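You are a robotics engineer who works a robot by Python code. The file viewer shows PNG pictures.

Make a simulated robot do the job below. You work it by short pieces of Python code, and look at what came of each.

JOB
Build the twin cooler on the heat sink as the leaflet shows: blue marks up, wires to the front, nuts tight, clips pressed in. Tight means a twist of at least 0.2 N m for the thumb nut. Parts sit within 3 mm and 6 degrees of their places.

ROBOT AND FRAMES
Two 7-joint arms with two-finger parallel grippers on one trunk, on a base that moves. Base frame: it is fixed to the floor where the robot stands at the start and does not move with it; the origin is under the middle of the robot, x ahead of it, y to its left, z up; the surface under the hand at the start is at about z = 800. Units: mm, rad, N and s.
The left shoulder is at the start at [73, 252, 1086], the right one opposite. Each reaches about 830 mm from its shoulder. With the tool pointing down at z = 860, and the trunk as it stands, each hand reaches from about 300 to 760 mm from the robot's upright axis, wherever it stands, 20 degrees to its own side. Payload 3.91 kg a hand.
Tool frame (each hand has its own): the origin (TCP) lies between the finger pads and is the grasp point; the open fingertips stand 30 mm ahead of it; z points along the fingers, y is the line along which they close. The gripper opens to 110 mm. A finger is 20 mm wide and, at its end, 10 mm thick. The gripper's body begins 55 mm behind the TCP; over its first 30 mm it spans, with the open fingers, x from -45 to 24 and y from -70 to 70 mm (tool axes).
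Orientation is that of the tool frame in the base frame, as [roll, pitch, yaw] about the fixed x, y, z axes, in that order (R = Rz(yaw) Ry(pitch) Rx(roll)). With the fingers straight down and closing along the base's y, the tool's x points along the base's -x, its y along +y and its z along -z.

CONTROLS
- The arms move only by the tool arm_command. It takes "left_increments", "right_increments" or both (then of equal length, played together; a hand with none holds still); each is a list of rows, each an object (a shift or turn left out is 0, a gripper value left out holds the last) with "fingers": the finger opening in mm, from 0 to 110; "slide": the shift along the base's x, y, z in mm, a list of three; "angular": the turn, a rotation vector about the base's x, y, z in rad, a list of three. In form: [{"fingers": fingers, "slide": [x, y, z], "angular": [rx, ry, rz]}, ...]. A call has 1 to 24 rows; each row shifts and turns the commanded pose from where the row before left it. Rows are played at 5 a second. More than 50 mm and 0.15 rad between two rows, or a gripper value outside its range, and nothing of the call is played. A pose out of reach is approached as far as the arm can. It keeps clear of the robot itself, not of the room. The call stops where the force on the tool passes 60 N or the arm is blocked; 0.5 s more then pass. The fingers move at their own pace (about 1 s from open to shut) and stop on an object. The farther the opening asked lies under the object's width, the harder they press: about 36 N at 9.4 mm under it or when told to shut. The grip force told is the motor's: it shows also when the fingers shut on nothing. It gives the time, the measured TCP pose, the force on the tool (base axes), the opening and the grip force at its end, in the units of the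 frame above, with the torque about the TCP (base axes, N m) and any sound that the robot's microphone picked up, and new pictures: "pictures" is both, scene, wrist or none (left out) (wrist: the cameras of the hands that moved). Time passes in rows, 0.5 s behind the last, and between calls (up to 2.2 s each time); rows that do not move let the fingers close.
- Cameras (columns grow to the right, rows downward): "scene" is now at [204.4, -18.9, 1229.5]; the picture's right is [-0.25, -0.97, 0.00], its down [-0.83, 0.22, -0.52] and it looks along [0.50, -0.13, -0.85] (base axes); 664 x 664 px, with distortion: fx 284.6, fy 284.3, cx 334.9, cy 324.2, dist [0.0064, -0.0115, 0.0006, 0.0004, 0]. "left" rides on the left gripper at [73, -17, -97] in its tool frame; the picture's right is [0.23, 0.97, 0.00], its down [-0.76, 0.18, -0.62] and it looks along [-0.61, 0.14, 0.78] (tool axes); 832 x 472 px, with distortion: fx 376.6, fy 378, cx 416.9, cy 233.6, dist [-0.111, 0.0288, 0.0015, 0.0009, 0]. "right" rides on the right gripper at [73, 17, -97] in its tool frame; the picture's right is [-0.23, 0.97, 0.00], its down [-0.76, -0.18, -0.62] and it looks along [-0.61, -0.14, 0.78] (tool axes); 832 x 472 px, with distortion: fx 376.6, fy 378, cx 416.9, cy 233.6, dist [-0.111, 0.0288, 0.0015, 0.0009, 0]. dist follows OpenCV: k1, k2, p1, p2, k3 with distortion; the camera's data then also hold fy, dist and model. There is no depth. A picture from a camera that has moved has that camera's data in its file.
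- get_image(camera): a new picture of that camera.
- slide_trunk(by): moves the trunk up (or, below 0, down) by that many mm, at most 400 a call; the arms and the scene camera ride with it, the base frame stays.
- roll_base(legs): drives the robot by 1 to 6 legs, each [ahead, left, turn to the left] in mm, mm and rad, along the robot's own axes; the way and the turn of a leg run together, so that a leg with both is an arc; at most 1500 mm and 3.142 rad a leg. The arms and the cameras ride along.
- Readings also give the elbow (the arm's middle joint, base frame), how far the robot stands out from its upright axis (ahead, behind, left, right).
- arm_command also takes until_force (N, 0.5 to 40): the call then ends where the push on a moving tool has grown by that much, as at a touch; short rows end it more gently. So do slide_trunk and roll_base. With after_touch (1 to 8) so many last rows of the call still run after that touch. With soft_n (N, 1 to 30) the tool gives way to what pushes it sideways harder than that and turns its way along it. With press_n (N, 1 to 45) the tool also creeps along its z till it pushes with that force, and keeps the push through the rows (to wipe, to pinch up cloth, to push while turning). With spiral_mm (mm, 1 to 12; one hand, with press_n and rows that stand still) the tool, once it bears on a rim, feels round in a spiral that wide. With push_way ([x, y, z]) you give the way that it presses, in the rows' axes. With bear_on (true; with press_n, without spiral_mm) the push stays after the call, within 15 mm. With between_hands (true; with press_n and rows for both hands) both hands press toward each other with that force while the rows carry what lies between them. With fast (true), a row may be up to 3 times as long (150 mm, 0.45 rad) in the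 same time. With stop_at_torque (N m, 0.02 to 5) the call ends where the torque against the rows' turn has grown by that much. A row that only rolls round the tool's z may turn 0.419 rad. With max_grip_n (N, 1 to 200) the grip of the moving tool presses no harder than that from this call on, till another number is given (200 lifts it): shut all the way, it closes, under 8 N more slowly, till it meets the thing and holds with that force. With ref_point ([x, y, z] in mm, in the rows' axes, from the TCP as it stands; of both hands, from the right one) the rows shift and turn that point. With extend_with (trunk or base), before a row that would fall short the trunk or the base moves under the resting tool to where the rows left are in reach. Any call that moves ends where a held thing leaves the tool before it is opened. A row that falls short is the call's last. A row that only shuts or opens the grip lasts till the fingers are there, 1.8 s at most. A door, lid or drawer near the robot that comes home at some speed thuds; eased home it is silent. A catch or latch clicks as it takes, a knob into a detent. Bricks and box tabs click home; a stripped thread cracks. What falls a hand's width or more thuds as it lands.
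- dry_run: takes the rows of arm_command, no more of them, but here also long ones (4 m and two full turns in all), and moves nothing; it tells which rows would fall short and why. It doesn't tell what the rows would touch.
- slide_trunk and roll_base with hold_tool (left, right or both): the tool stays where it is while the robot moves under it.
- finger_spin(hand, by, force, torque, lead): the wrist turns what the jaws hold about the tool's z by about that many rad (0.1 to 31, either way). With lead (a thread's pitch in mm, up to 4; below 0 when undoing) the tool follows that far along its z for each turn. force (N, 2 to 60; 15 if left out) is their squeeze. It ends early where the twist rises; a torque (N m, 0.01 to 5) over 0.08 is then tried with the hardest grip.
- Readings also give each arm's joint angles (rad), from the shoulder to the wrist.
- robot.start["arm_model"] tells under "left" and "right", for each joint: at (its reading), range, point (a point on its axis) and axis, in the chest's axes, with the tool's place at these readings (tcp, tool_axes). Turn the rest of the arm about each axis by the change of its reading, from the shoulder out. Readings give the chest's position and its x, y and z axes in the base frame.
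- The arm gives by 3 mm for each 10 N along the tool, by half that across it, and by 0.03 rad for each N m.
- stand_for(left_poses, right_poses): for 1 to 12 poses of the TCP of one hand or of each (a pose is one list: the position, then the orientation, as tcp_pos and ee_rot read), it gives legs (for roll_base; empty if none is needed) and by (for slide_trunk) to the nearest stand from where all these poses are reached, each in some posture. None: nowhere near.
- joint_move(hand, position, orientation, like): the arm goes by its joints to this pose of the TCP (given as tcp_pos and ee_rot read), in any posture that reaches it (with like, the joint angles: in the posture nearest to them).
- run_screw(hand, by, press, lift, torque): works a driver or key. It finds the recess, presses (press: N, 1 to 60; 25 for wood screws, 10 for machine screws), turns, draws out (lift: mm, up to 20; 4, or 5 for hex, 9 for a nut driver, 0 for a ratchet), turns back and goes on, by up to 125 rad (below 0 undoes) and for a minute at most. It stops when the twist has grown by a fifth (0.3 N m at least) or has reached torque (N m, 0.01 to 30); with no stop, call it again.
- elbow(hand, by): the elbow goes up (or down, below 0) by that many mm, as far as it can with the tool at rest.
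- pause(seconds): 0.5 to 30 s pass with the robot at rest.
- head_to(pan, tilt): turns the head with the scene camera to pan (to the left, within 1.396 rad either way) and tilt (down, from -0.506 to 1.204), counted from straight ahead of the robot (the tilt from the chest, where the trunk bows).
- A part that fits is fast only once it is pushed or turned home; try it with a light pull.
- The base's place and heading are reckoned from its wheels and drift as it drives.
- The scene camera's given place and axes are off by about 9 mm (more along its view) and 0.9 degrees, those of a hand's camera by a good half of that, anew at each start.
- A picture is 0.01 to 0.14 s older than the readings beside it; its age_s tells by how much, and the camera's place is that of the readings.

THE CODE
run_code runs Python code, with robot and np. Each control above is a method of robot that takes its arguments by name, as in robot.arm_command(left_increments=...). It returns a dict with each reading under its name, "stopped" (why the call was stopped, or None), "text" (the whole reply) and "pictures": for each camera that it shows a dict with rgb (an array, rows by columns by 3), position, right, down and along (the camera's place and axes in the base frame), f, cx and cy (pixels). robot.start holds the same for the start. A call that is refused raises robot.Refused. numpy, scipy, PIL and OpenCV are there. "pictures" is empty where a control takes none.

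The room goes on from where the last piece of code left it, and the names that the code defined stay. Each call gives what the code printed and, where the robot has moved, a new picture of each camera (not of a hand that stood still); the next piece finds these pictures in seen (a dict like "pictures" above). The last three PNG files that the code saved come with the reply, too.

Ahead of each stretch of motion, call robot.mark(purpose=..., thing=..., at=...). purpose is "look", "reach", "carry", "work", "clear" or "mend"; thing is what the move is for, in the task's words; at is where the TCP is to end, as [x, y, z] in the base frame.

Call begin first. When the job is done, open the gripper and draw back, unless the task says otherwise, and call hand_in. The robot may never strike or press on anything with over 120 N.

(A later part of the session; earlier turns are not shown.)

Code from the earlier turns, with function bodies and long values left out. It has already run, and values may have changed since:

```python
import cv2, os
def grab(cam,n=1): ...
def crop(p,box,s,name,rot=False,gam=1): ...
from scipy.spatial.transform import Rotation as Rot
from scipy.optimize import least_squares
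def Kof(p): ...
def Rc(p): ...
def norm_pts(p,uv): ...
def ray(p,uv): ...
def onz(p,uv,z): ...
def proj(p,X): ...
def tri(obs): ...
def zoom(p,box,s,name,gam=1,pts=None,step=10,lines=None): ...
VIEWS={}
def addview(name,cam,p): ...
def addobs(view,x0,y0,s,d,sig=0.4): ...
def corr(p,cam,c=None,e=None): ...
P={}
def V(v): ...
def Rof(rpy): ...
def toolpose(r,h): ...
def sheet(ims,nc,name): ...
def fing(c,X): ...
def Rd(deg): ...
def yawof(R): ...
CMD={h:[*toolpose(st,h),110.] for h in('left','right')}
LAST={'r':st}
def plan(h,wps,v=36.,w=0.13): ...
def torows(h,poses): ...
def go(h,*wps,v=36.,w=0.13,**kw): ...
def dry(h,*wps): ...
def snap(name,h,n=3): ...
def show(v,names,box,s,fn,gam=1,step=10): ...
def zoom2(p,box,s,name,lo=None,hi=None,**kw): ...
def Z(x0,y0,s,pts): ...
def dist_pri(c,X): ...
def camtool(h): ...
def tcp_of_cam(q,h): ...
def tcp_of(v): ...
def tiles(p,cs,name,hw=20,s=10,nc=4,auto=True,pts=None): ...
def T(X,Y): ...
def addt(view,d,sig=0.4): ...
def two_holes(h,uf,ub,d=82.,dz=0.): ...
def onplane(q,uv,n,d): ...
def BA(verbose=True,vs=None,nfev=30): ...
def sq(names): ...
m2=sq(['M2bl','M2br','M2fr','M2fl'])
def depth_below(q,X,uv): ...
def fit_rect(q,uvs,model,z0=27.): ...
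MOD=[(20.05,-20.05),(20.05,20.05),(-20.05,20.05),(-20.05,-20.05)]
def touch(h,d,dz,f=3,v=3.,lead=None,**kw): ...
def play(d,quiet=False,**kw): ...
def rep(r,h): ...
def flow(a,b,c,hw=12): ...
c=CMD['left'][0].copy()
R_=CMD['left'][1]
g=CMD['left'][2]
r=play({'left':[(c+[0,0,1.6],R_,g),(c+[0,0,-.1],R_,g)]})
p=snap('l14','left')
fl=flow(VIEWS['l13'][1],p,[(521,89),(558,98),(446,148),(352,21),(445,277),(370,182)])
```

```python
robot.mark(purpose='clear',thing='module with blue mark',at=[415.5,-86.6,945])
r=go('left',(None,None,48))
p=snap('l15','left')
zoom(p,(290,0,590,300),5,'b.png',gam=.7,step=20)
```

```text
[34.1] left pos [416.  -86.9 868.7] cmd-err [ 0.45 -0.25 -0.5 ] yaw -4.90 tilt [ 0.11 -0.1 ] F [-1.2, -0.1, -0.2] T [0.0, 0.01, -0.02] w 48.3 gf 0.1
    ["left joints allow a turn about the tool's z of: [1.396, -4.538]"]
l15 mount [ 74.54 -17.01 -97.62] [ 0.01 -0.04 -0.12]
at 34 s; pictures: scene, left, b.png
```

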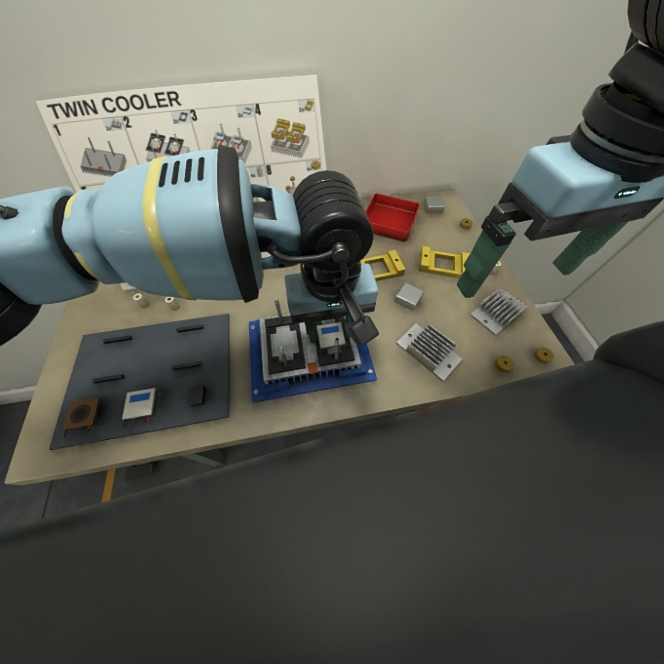

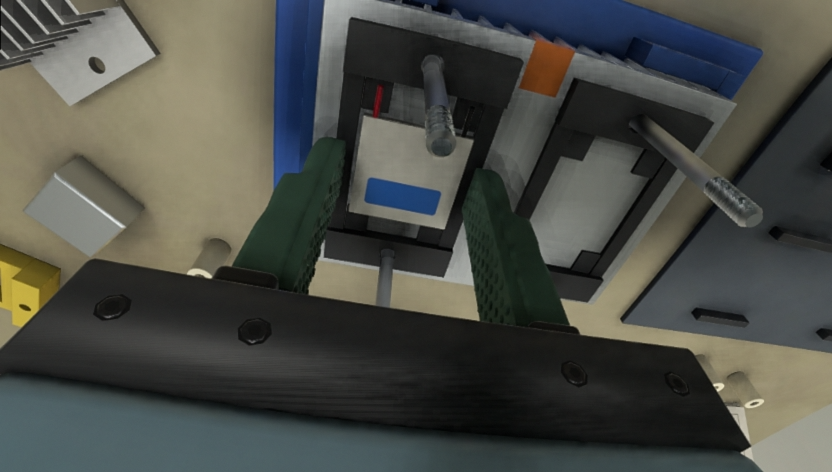

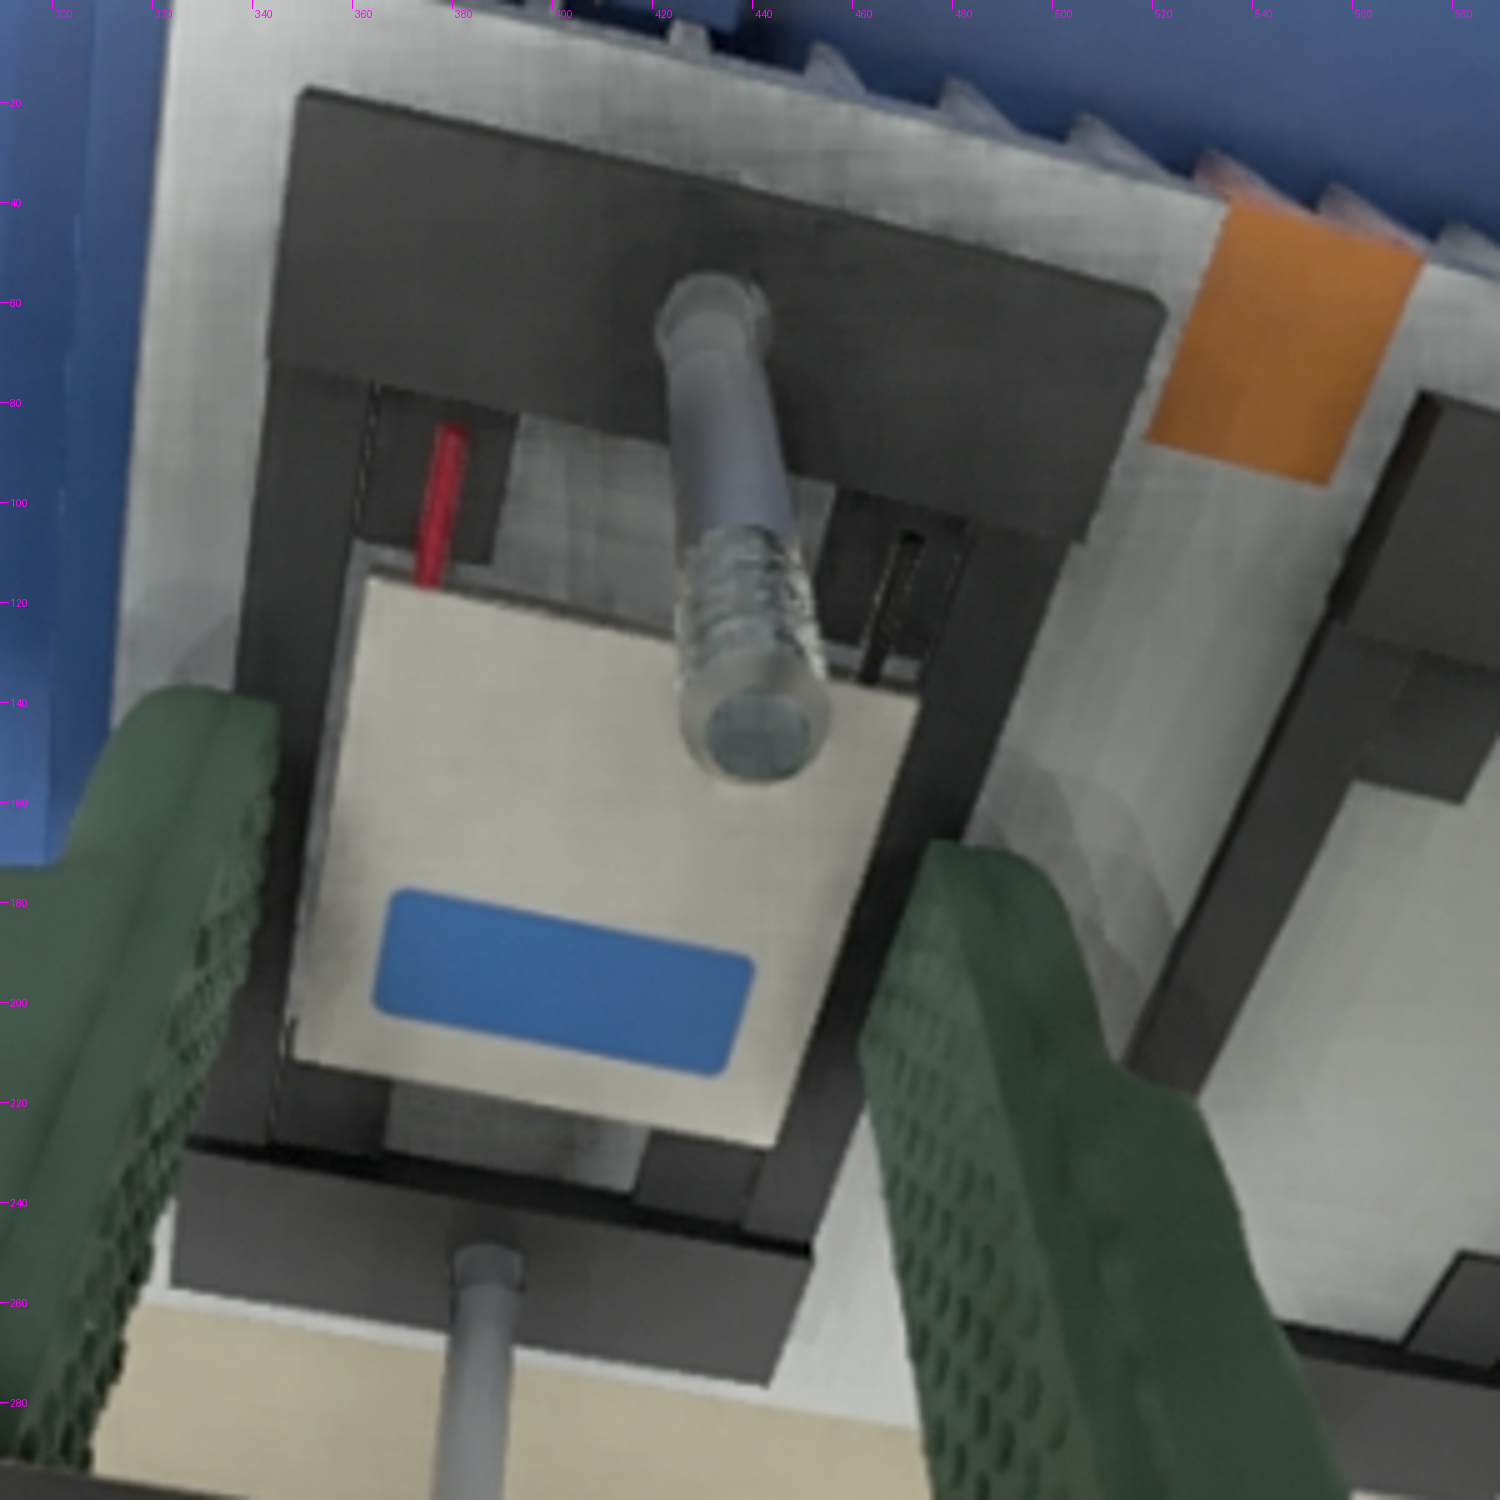

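```python
def refine_quad(p,uv,t0=.12,t1=.88,hw=2.5,skip=None):
    """sub-pixel corners of a quad from its edges (lines fitted in undistorted coordinates)"""
    from scipy.ndimage import map_coordinates,gaussian_filter
    G=gaussian_filter(p['rgb'].astype(float).mean(2),.6); uv=np.array(uv,float); n=len(uv); L=[]
    for i in range(n):
        a,b=uv[i],uv[(i+1)%n]; d=(b-a)/np.linalg.norm(b-a); nn=np.array([-d[1],d[0]])
        pts=[];W=[]
        for s in np.linspace(t0,t1,40):
            c=a+(b-a)*s; o=np.arange(-hw,hw+.01,.1); xy=c+o[:,None]*nn
            g=np.abs(np.gradient(map_coordinates(G,[xy[:,1],xy[:,0]],order=3,prefilter=False))); k=np.argmax(g)
            if 0<k<len(o)-1: pts.append(xy[k]);W.append(g[k])
        N=norm_pts(p,pts)[:,:2]*p['f']
        vx,vy,x0,y0=cv2.fitLine(N.astype(np.float32),cv2.DIST_WELSCH,0.5,.001,.001).ravel()
        L.append(np.cross([x0,y0,1],[x0+vx,y0+vy,1]))
    out=[]
    for i in range(n):
        c=np.cross(L[i-1],L[i]);c=c/c[2]; X=p['position']+Rc(p)@np.array([c[0]/p['f'],c[1]/p['f'],1])*100
        out.append(proj(p,X))
    return np.array(out)
def fit6(q,uvs,model,x0):
    model=np.array(model,float)
    if model.shape[1]==2: model=np.c_[model,np.zeros(len(model))]
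    X=lambda x:model@Rot.from_euler('xyz',x[3:]).as_matrix().T+x[:3]
    s=least_squares(lambda x:(proj(q,X(x))-uvs).ravel(),x0); return s.x,X(s.x),s.fun
m=camtool('left')
for v,c in(('l14',[(358,589),(921,713),(773,1151),(292,1064)]),('l15',[(367,574),(921,700),(773,1148),(293,1058)])):
    uv=refine_quad(VIEWS[v][1],Z(290,0,5,c),hw=1.5);print(uv.ravel())
    xx,X,res=fit6(m,uv,MOD,[0,0,27,0,0,0]);print(v,xx[:3],np.degrees(xx[3:]),X.ravel(),res)
    print(fit_rect(m,uv,MOD))
```

```text
[361.68 118.   473.89 141.9  443.11 229.29 348.35 212.42]
l14 [-0.14  0.08 27.2 ] [ 0.83 -0.23  0.34] [ 20.02 -19.85  26.99  19.79  20.25  27.57 -20.31  20.01  27.41 -20.07 -20.08  26.82] [ 0.26  0.14 -0.29  0.03  0.59 -0.02 -0.56 -0.18]
(array([-0.14,  0.05, 27.17,  0.  ]), array([-0.  ,  0.06, -0.35,  0.24,  0.77,  0.2 , -0.35, -0.53]))
[363.12 114.97 473.68 139.54 443.96 229.22 348.67 211.18]
l15 [ 0.09  0.22 28.3 ] [-0.34 -3.01  0.32] [ 20.21 -19.72  29.47  20.    20.38  29.23 -20.04  20.16  27.13 -19.83 -19.94  27.36] [ 0.12  0.12 -0.12 -0.02  0.27  0.02 -0.28 -0.13]
(array([ 0.78,  0.1 , 26.91,  0.  ]), array([-0.86,  0.79,  0.94,  0.77,  0.48, -0.97, -0.52, -0.85]))
at 34 s; pictures: none, as the robot has not moved
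```

```python
p=VIEWS['l15'][1]
for z in(30.5,31,31.5,32): print(z,onz(m,Z(290,0,5,[(491,565),(357,538),(918,661),(296,1018),(519,412),(386,1157)]),z).round(2).tolist())
tiles(p,[(368,112),(388,113),(468,134),(349,208),(440,229),(368,222),(420,230),(474,136)],'a.png',hw=12,s=16)
```

```text
30.5 [[22.54, -11.56, 30.5], [22.48, -20.99, 30.5], [22.35, 19.62, 30.5], [-18.15, -20.47, 30.5], [33.36, -11.63, 30.5], [-30.72, -11.26, 30.5]]
31 [[22.36, -11.56, 31.0], [22.3, -21.03, 31.0], [22.16, 19.74, 31.0], [-18.5, -20.5, 31.0], [33.21, -11.63, 31.0], [-31.12, -11.26, 31.0]]
31.5 [[22.17, -11.56, 31.5], [22.11, -21.07, 31.5], [21.97, 19.87, 31.5], [-18.85, -20.54, 31.5], [33.07, -11.63, 31.5], [-31.51, -11.25, 31.5]]
32 [[21.98, -11.56, 32.0], [21.92, -21.1, 32.0], [21.78, 19.99, 32.0], [-19.19, -20.57, 32.0], [32.92, -11.63, 32.0], [-31.91, -11.25, 32.0]]
at 34 s; pictures: a.png
```

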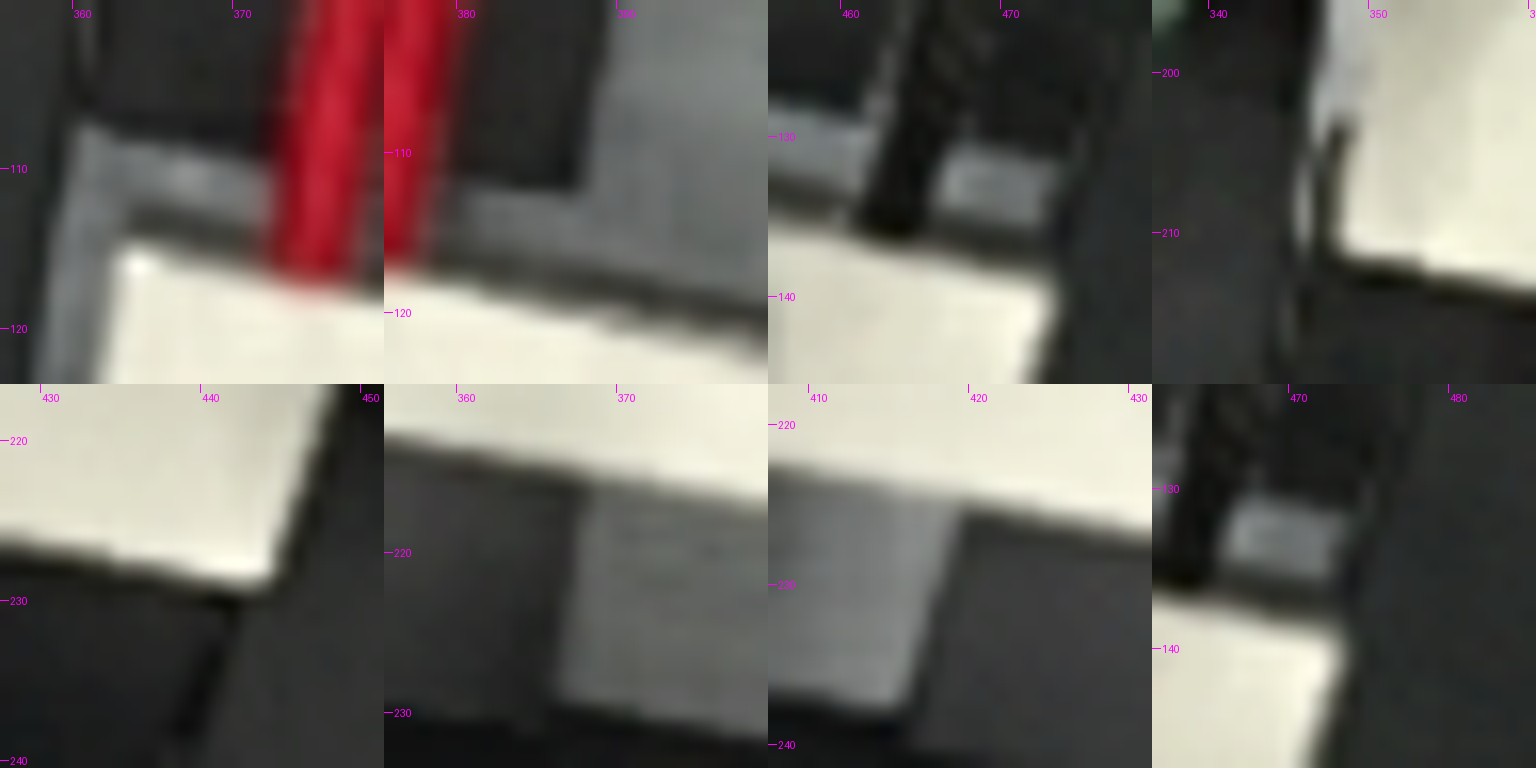

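```python
robot.mark(purpose='mend',thing='module with blue mark',at=[414.5,-87.1,869])
r=go('left',(None,None,34),max_grip_n=10)
c=CMD['left'][0].copy();R_=CMD['left'][1];g=CMD['left'][2]
d=R_@np.array([1.15,-.5,0])
r=play({'left':[(c+d*.7+[0,0,1.6],R_,g),(c+d+[0,0,.2],R_,g)]})
p=snap('l16','left')
print(flow(VIEWS['l15'][1],p,[(519,88),(556,97),(441,146),(351,20),(443,277),(370,180),(363,115),(473,140)]))
zoom(p,(290,0,590,300),5,'b.png',gam=.7,step=20)
```

```text
[35.1] left pos [415.9 -87.4 868.6] cmd-err [ 0.35 -0.75 -0.6 ] yaw -4.73 tilt [ 0.05 -0.1 ] F [-0.3, -0.7, -0.2] T [0.0, -0.01, -0.02] w 39.4 gf 9.5
    ["left joints allow a turn about the tool's z of: [1.396, -4.538]"]
[35.8] left pos [415.2 -85.8 868.8] cmd-err [ 0.84  1.25 -0.6 ] yaw -4.96 tilt [ 0.17 -0.05] F [0.0, -0.6, 0.1] T [0.01, 0.01, 0.0] w 39.4 gf 8.9
    ["left joints allow a turn about the tool's z of: [1.396, -4.538]"]
l16 mount [ 74.26 -18.88 -97.91] [ 0.03 -0.05 -0.19]
[[ 1.56  3.35]
 [ 1.09  3.18]
 [ 3.93  5.48]
 [ 3.3   4.17]
 [ 1.32  1.2 ]
 [ 1.1  -0.85]
 [-0.24  0.28]
 [-0.09  0.16]]
at 36 s; pictures: scene, left, b.png
```

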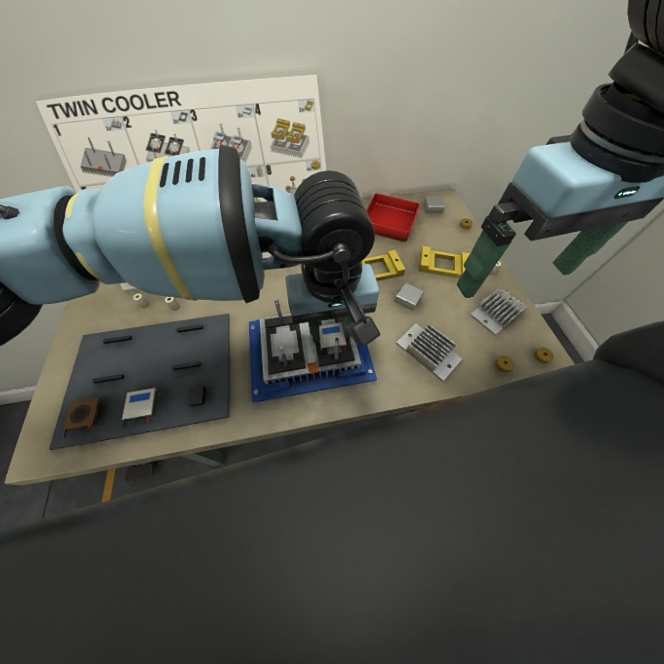

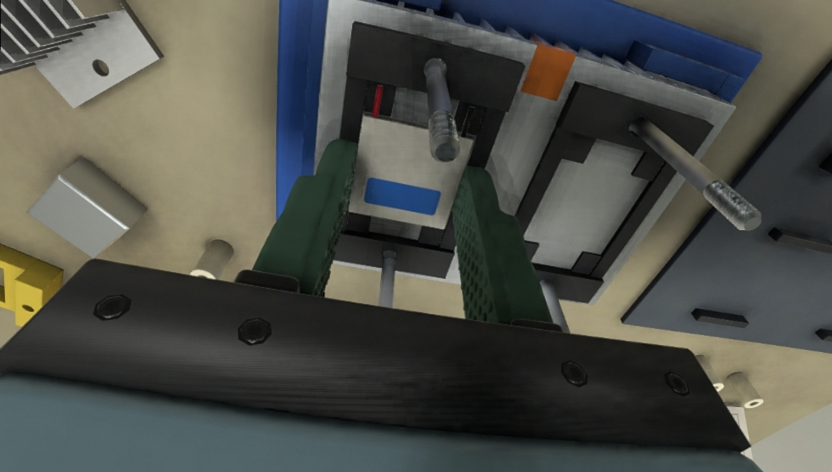

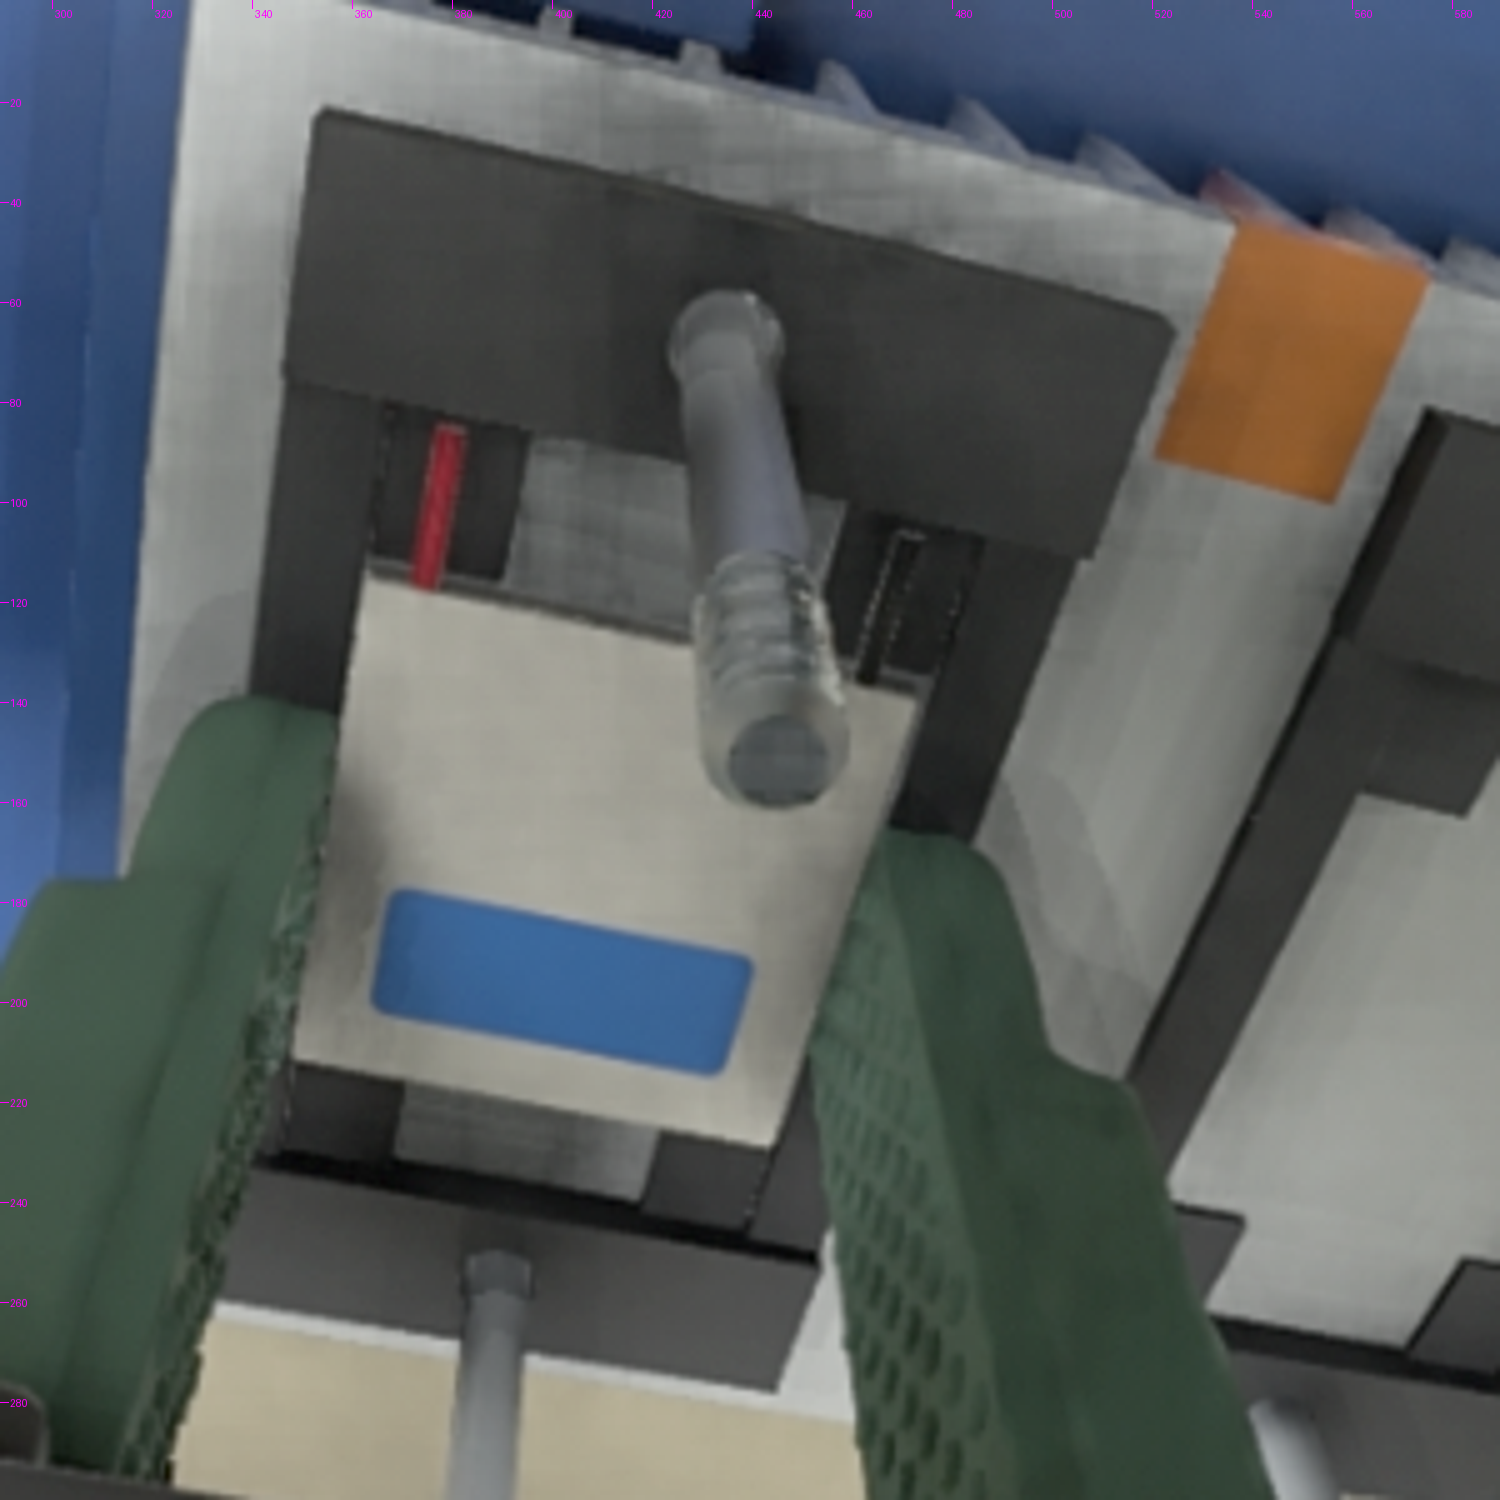

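```python
robot.mark(purpose='clear',thing='module with blue mark',at=[414.5,-87.1,945])
r=go('left',(None,None,50))
p=snap('l17','left')
uv=refine_quad(p,Z(290,0,5,[(367,574),(916,700),(772,1136),(297,1048)]),hw=2.5);print(uv.ravel())
xx,X,res=fit6(m,uv,MOD,[0,0,27,0,0,0]);print(xx[:3],np.degrees(xx[3:]),X.ravel(),res)
zoom(p,(290,0,590,300),5,'b.png',gam=.7,step=20,pts=uv)
```

```text
[36.4] left pos [415.2 -85.7 868.8] cmd-err [ 0.84  1.35 -0.6 ] yaw -4.96 tilt [ 0.17 -0.05] F [0.5, 0.1, 0.2] T [0.0, -0.01, -0.02] w 50.5 gf 0.1
    ["left joints allow a turn about the tool's z of: [1.396, -4.538]"]
l17 mount [ 74.26 -18.88 -97.91] [ 0.02 -0.05 -0.19]
[362.94 115.56 473.79 139.77 443.43 226.5  346.84 208.46]
[ 0.61 -0.08 27.95] [1.27 0.66 1.01] [ 21.   -19.77  27.27  20.31  20.31  28.16 -19.79  19.6   28.63 -19.09 -20.48  27.74] [-0.28 -0.36  0.21  0.19 -0.51 -0.15  0.58  0.34]
at 36 s; pictures: scene, left, b.png
```

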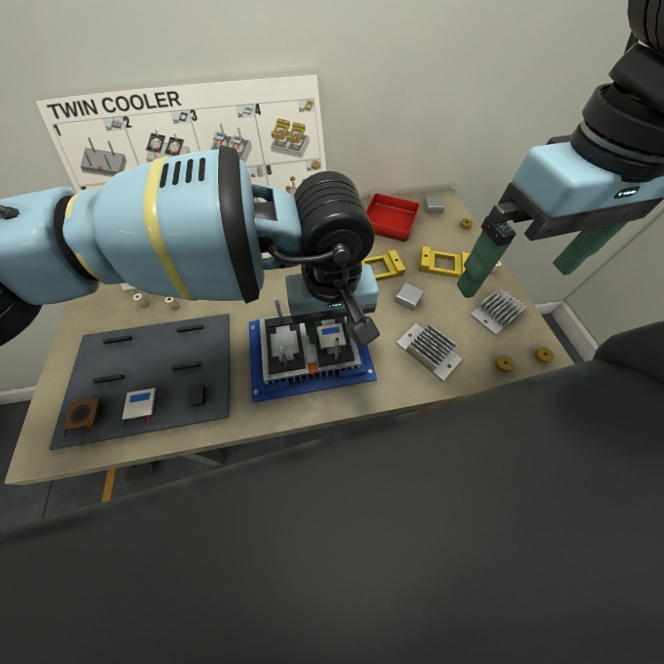

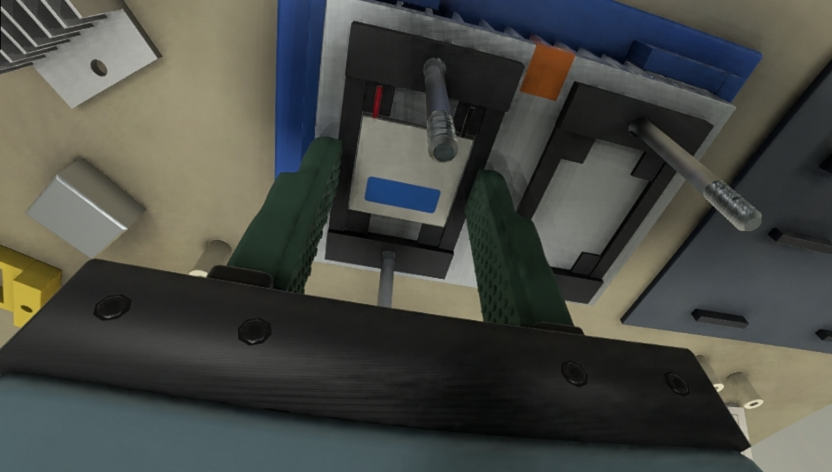

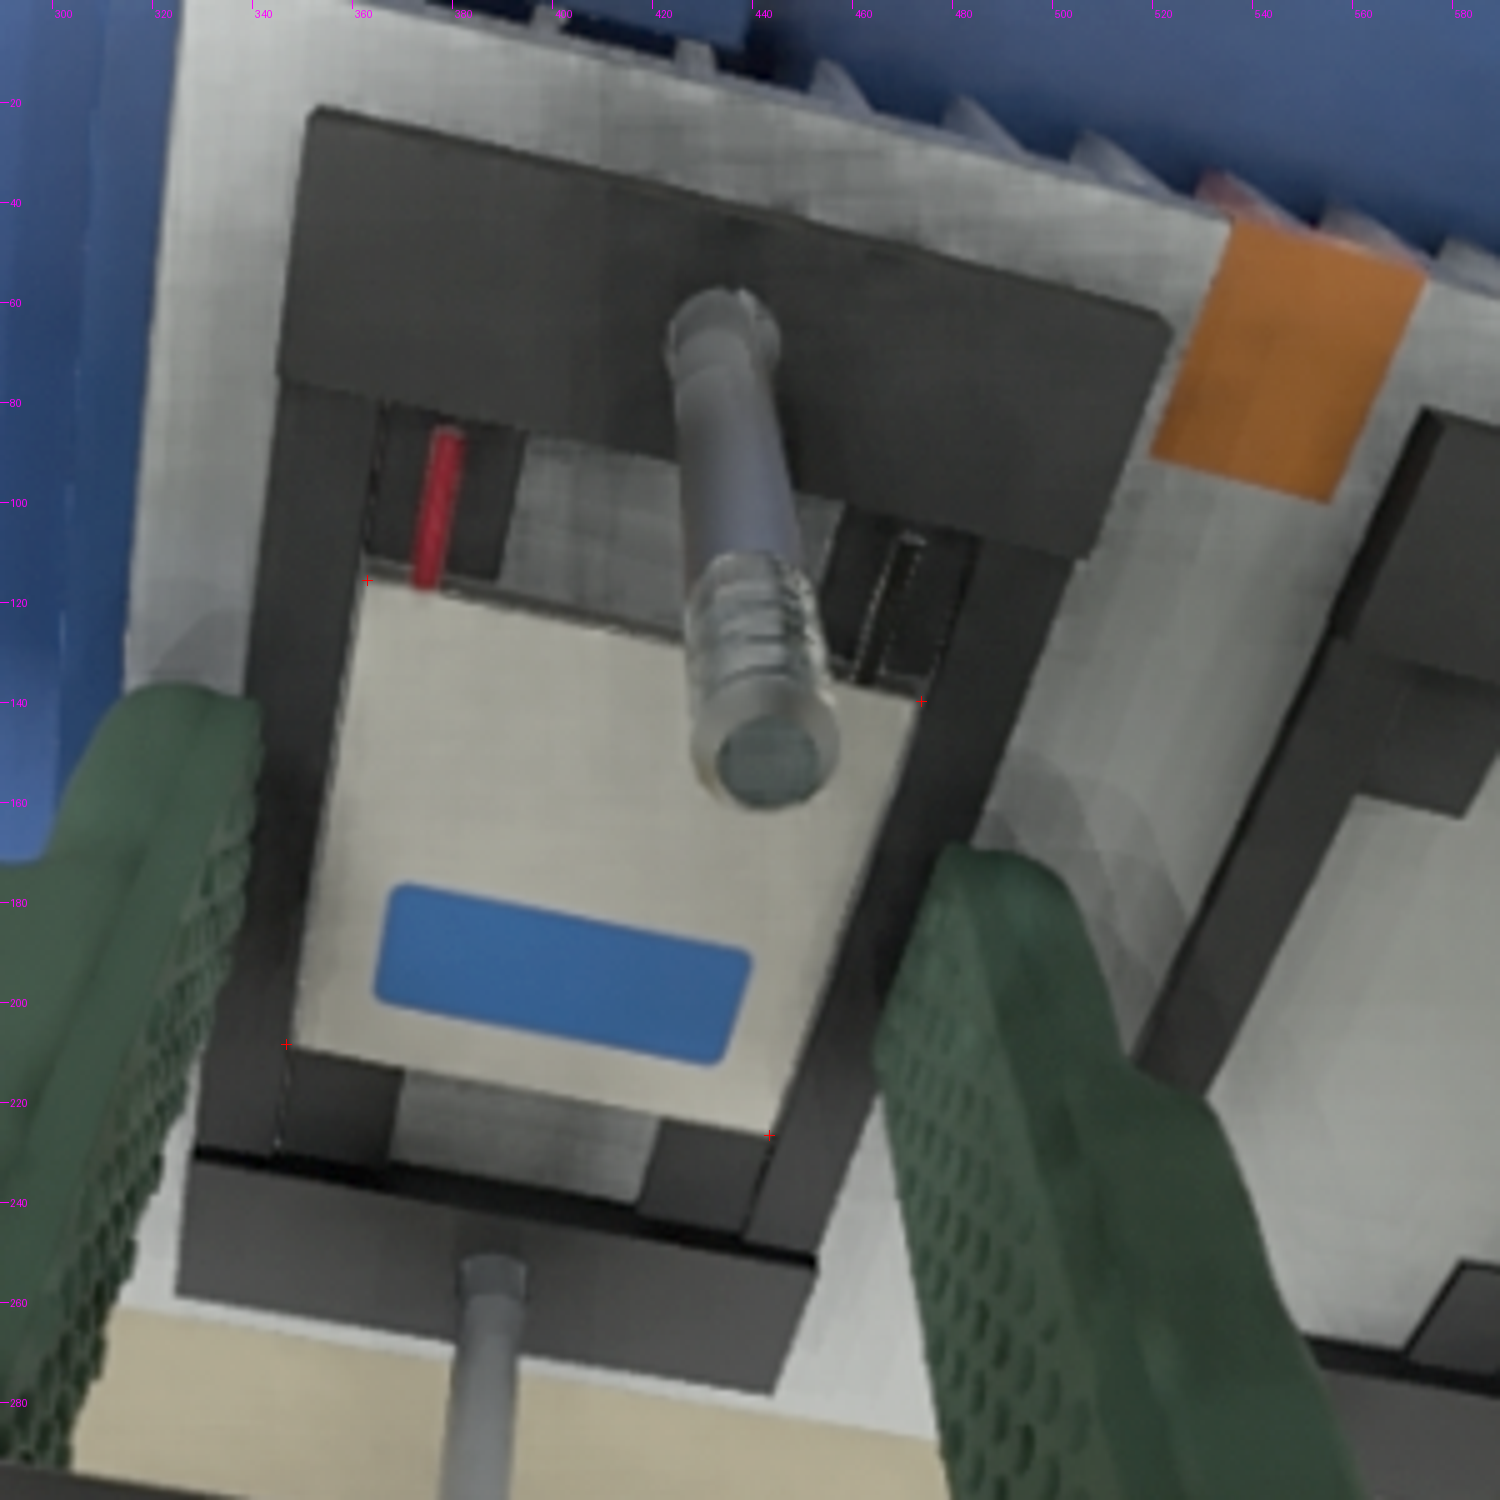

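```python
c=CMD['left'][0].copy()
tgt=np.r_[m2[0][:2]+[.7,-.7],m2[0][2]-3.2+30]
robot.mark(purpose='reach',thing='second module with blue mark',at=tgt.tolist())
r=go('left',([c[0],c[1],905],),([c[0]+1,c[1]+15,938],None,54),([412,40,940],),(tgt+[3,-25,65],Rd(m2[1])),(tgt+[0,0,35],),(tgt+[0,0,9],),v=36)
p=snap('l18','left')
uv=refine_quad(p,proj(V('l18'),[P[n] for n in('M2fr','M2fl','M2bl','M2br')]),hw=6); uv=refine_quad(p,uv,hw=1.5)
x,res=fit_rect(m,uv,MOD);print(x,np.degrees(x[3]),res)
zoom(p,(290,40,550,260),5,'b.png',gam=.7,step=20,pts=uv)
```

```text
[39.4] left pos [390.3 214.6 853.9] cmd-err [-0.45  0.93 -0.75] yaw -4.96 tilt [ 0.17 -0.05] F [0.7, -0.1, 0.1] T [0.01, -0.03, -0.01] w 54.4 gf 0.1
    ["left joints allow a turn about the tool's z of: [1.047, -4.887]"]
l18 mount [ 73.27 -17.59 -97.51] [-0.03 -0.11 -0.12]
[ 0.37 -0.03 35.13 -0.  ] -0.0972155007059671 [-0.1   0.13  0.13  0.09  0.08 -0.15 -0.11 -0.12]
at 39 s; pictures: scene, left, b.png
```

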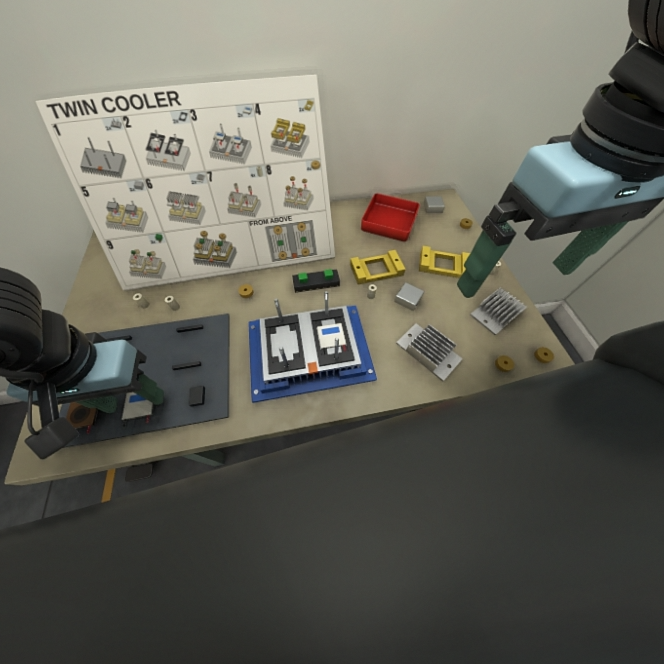

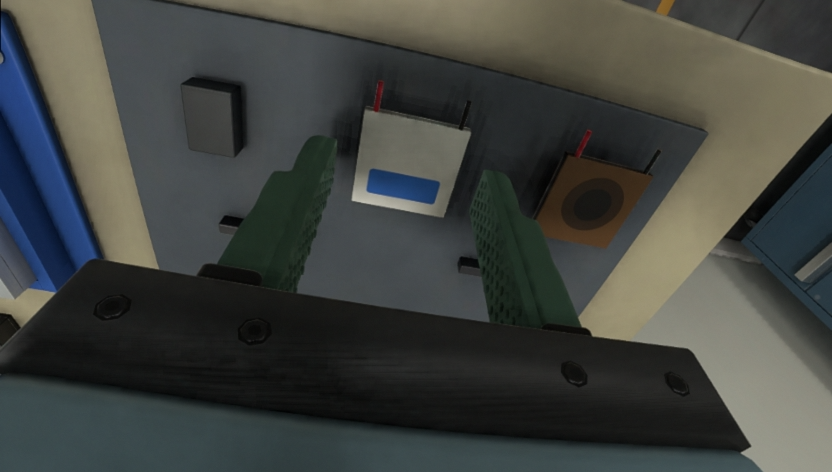

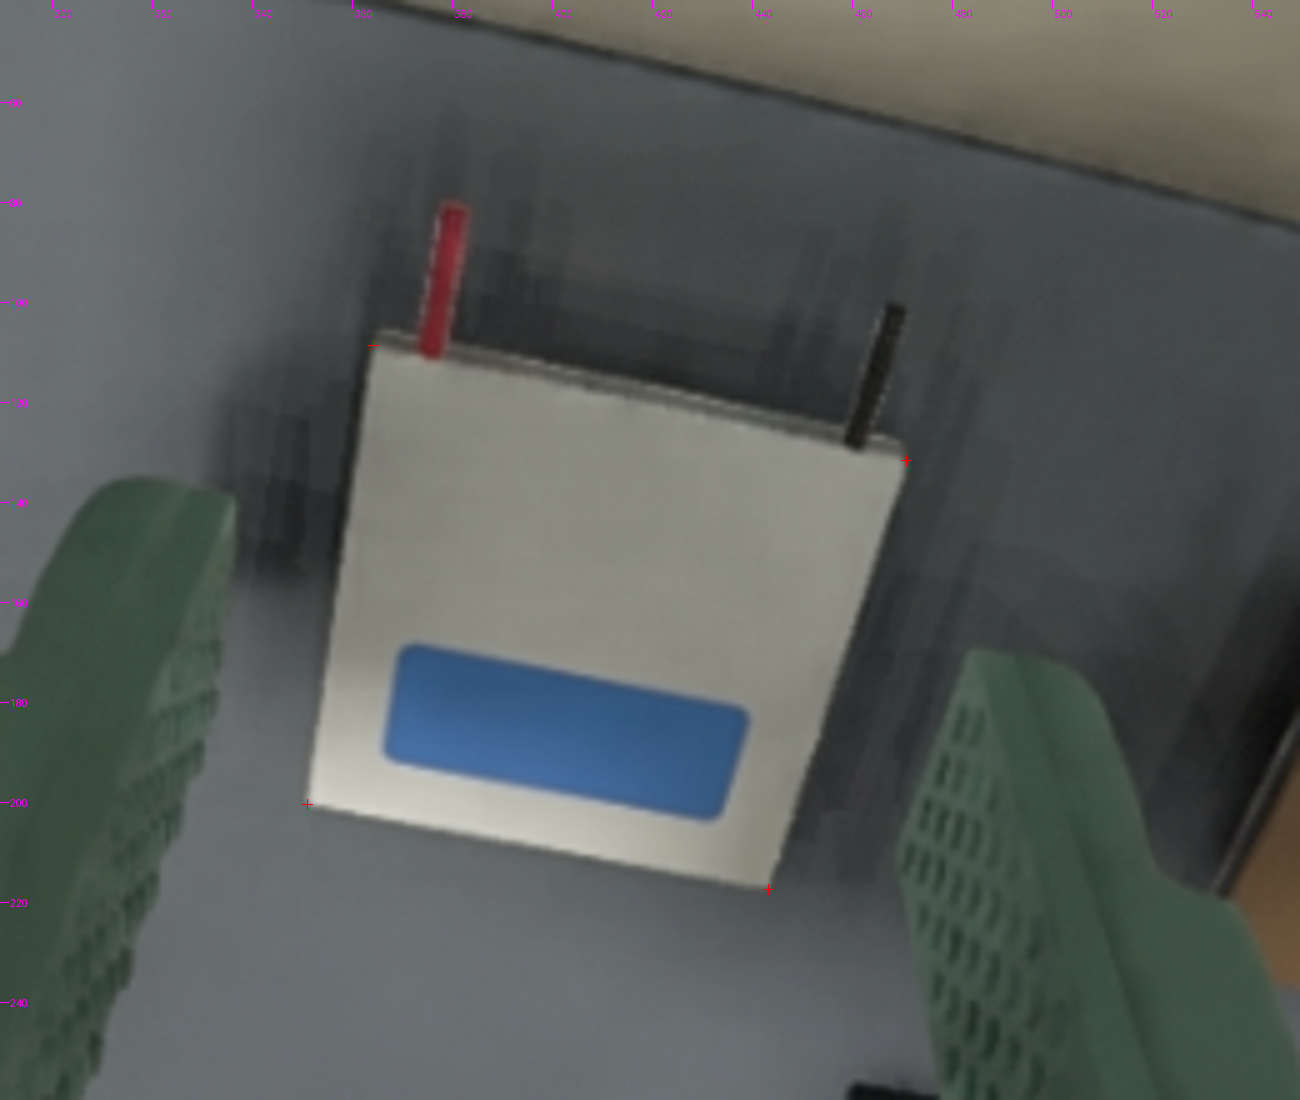

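```python
c=CMD['left'][0].copy()
r=go('left',(c+[-.3,0,-7.5],None,48),quiet=True)
r=go('left',(None,None,34),max_grip_n=15)
pl=onz(V('l13'),Z(290,0,5,[(1475,810),(1469,1259)]),837.6).mean(0);print(pl)
tgt=np.r_[pl[:2]+[.3,-.6],881]
robot.mark(purpose='carry',thing='second module with blue mark',at=[*tgt[:2],868.5])
c=CMD['left'][0].copy()
r=go('left',(c+[0,0,30],),(c+[8,-25,80],),([410,100,942],Rd(-4.75)),(tgt+[0,20,61],),(tgt+[0,0,48],),(tgt,),v=32)
p=snap('l19','left')
zoom(p,(290,0,590,300),5,'a.png',gam=.7,step=20)
zoom(p,(100,0,330,260),5,'b.png',gam=.7,step=20)
```

```text
[41.2] left pos [391.2 215.1 848.1] cmd-err [0.75 1.43 0.95] yaw -4.96 tilt [ 0.17 -0.05] F [-0.2, -0.4, 0.6] T [-0.02, -0.03, -0.01] w 39.5 gf 13.4
    ["left joints allow a turn about the tool's z of: [1.047, -4.887]"]
[422.35 -11.02 837.6 ]
[43.0] left pos [406.1 119.2 940.7] cmd-err [-16.55 130.82  59.7 ] yaw -4.79 tilt [-0.17 -0.02] F [0.2, 0.7, -0.5] T [-0.02, -0.02, 0.02] w 33.6 gf 0.0
    ["left joints allow a turn about the tool's z of: [1.222, -4.712]", 'stopped in row 7 (left hand): the held thing left the tool; the commanded pose is now the measured one']
l19 mount [ 74.97 -17.75 -96.77] [-0.06 -0.28 -0.09]
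at 43 s; pictures: scene, left, a.png, b.png
```

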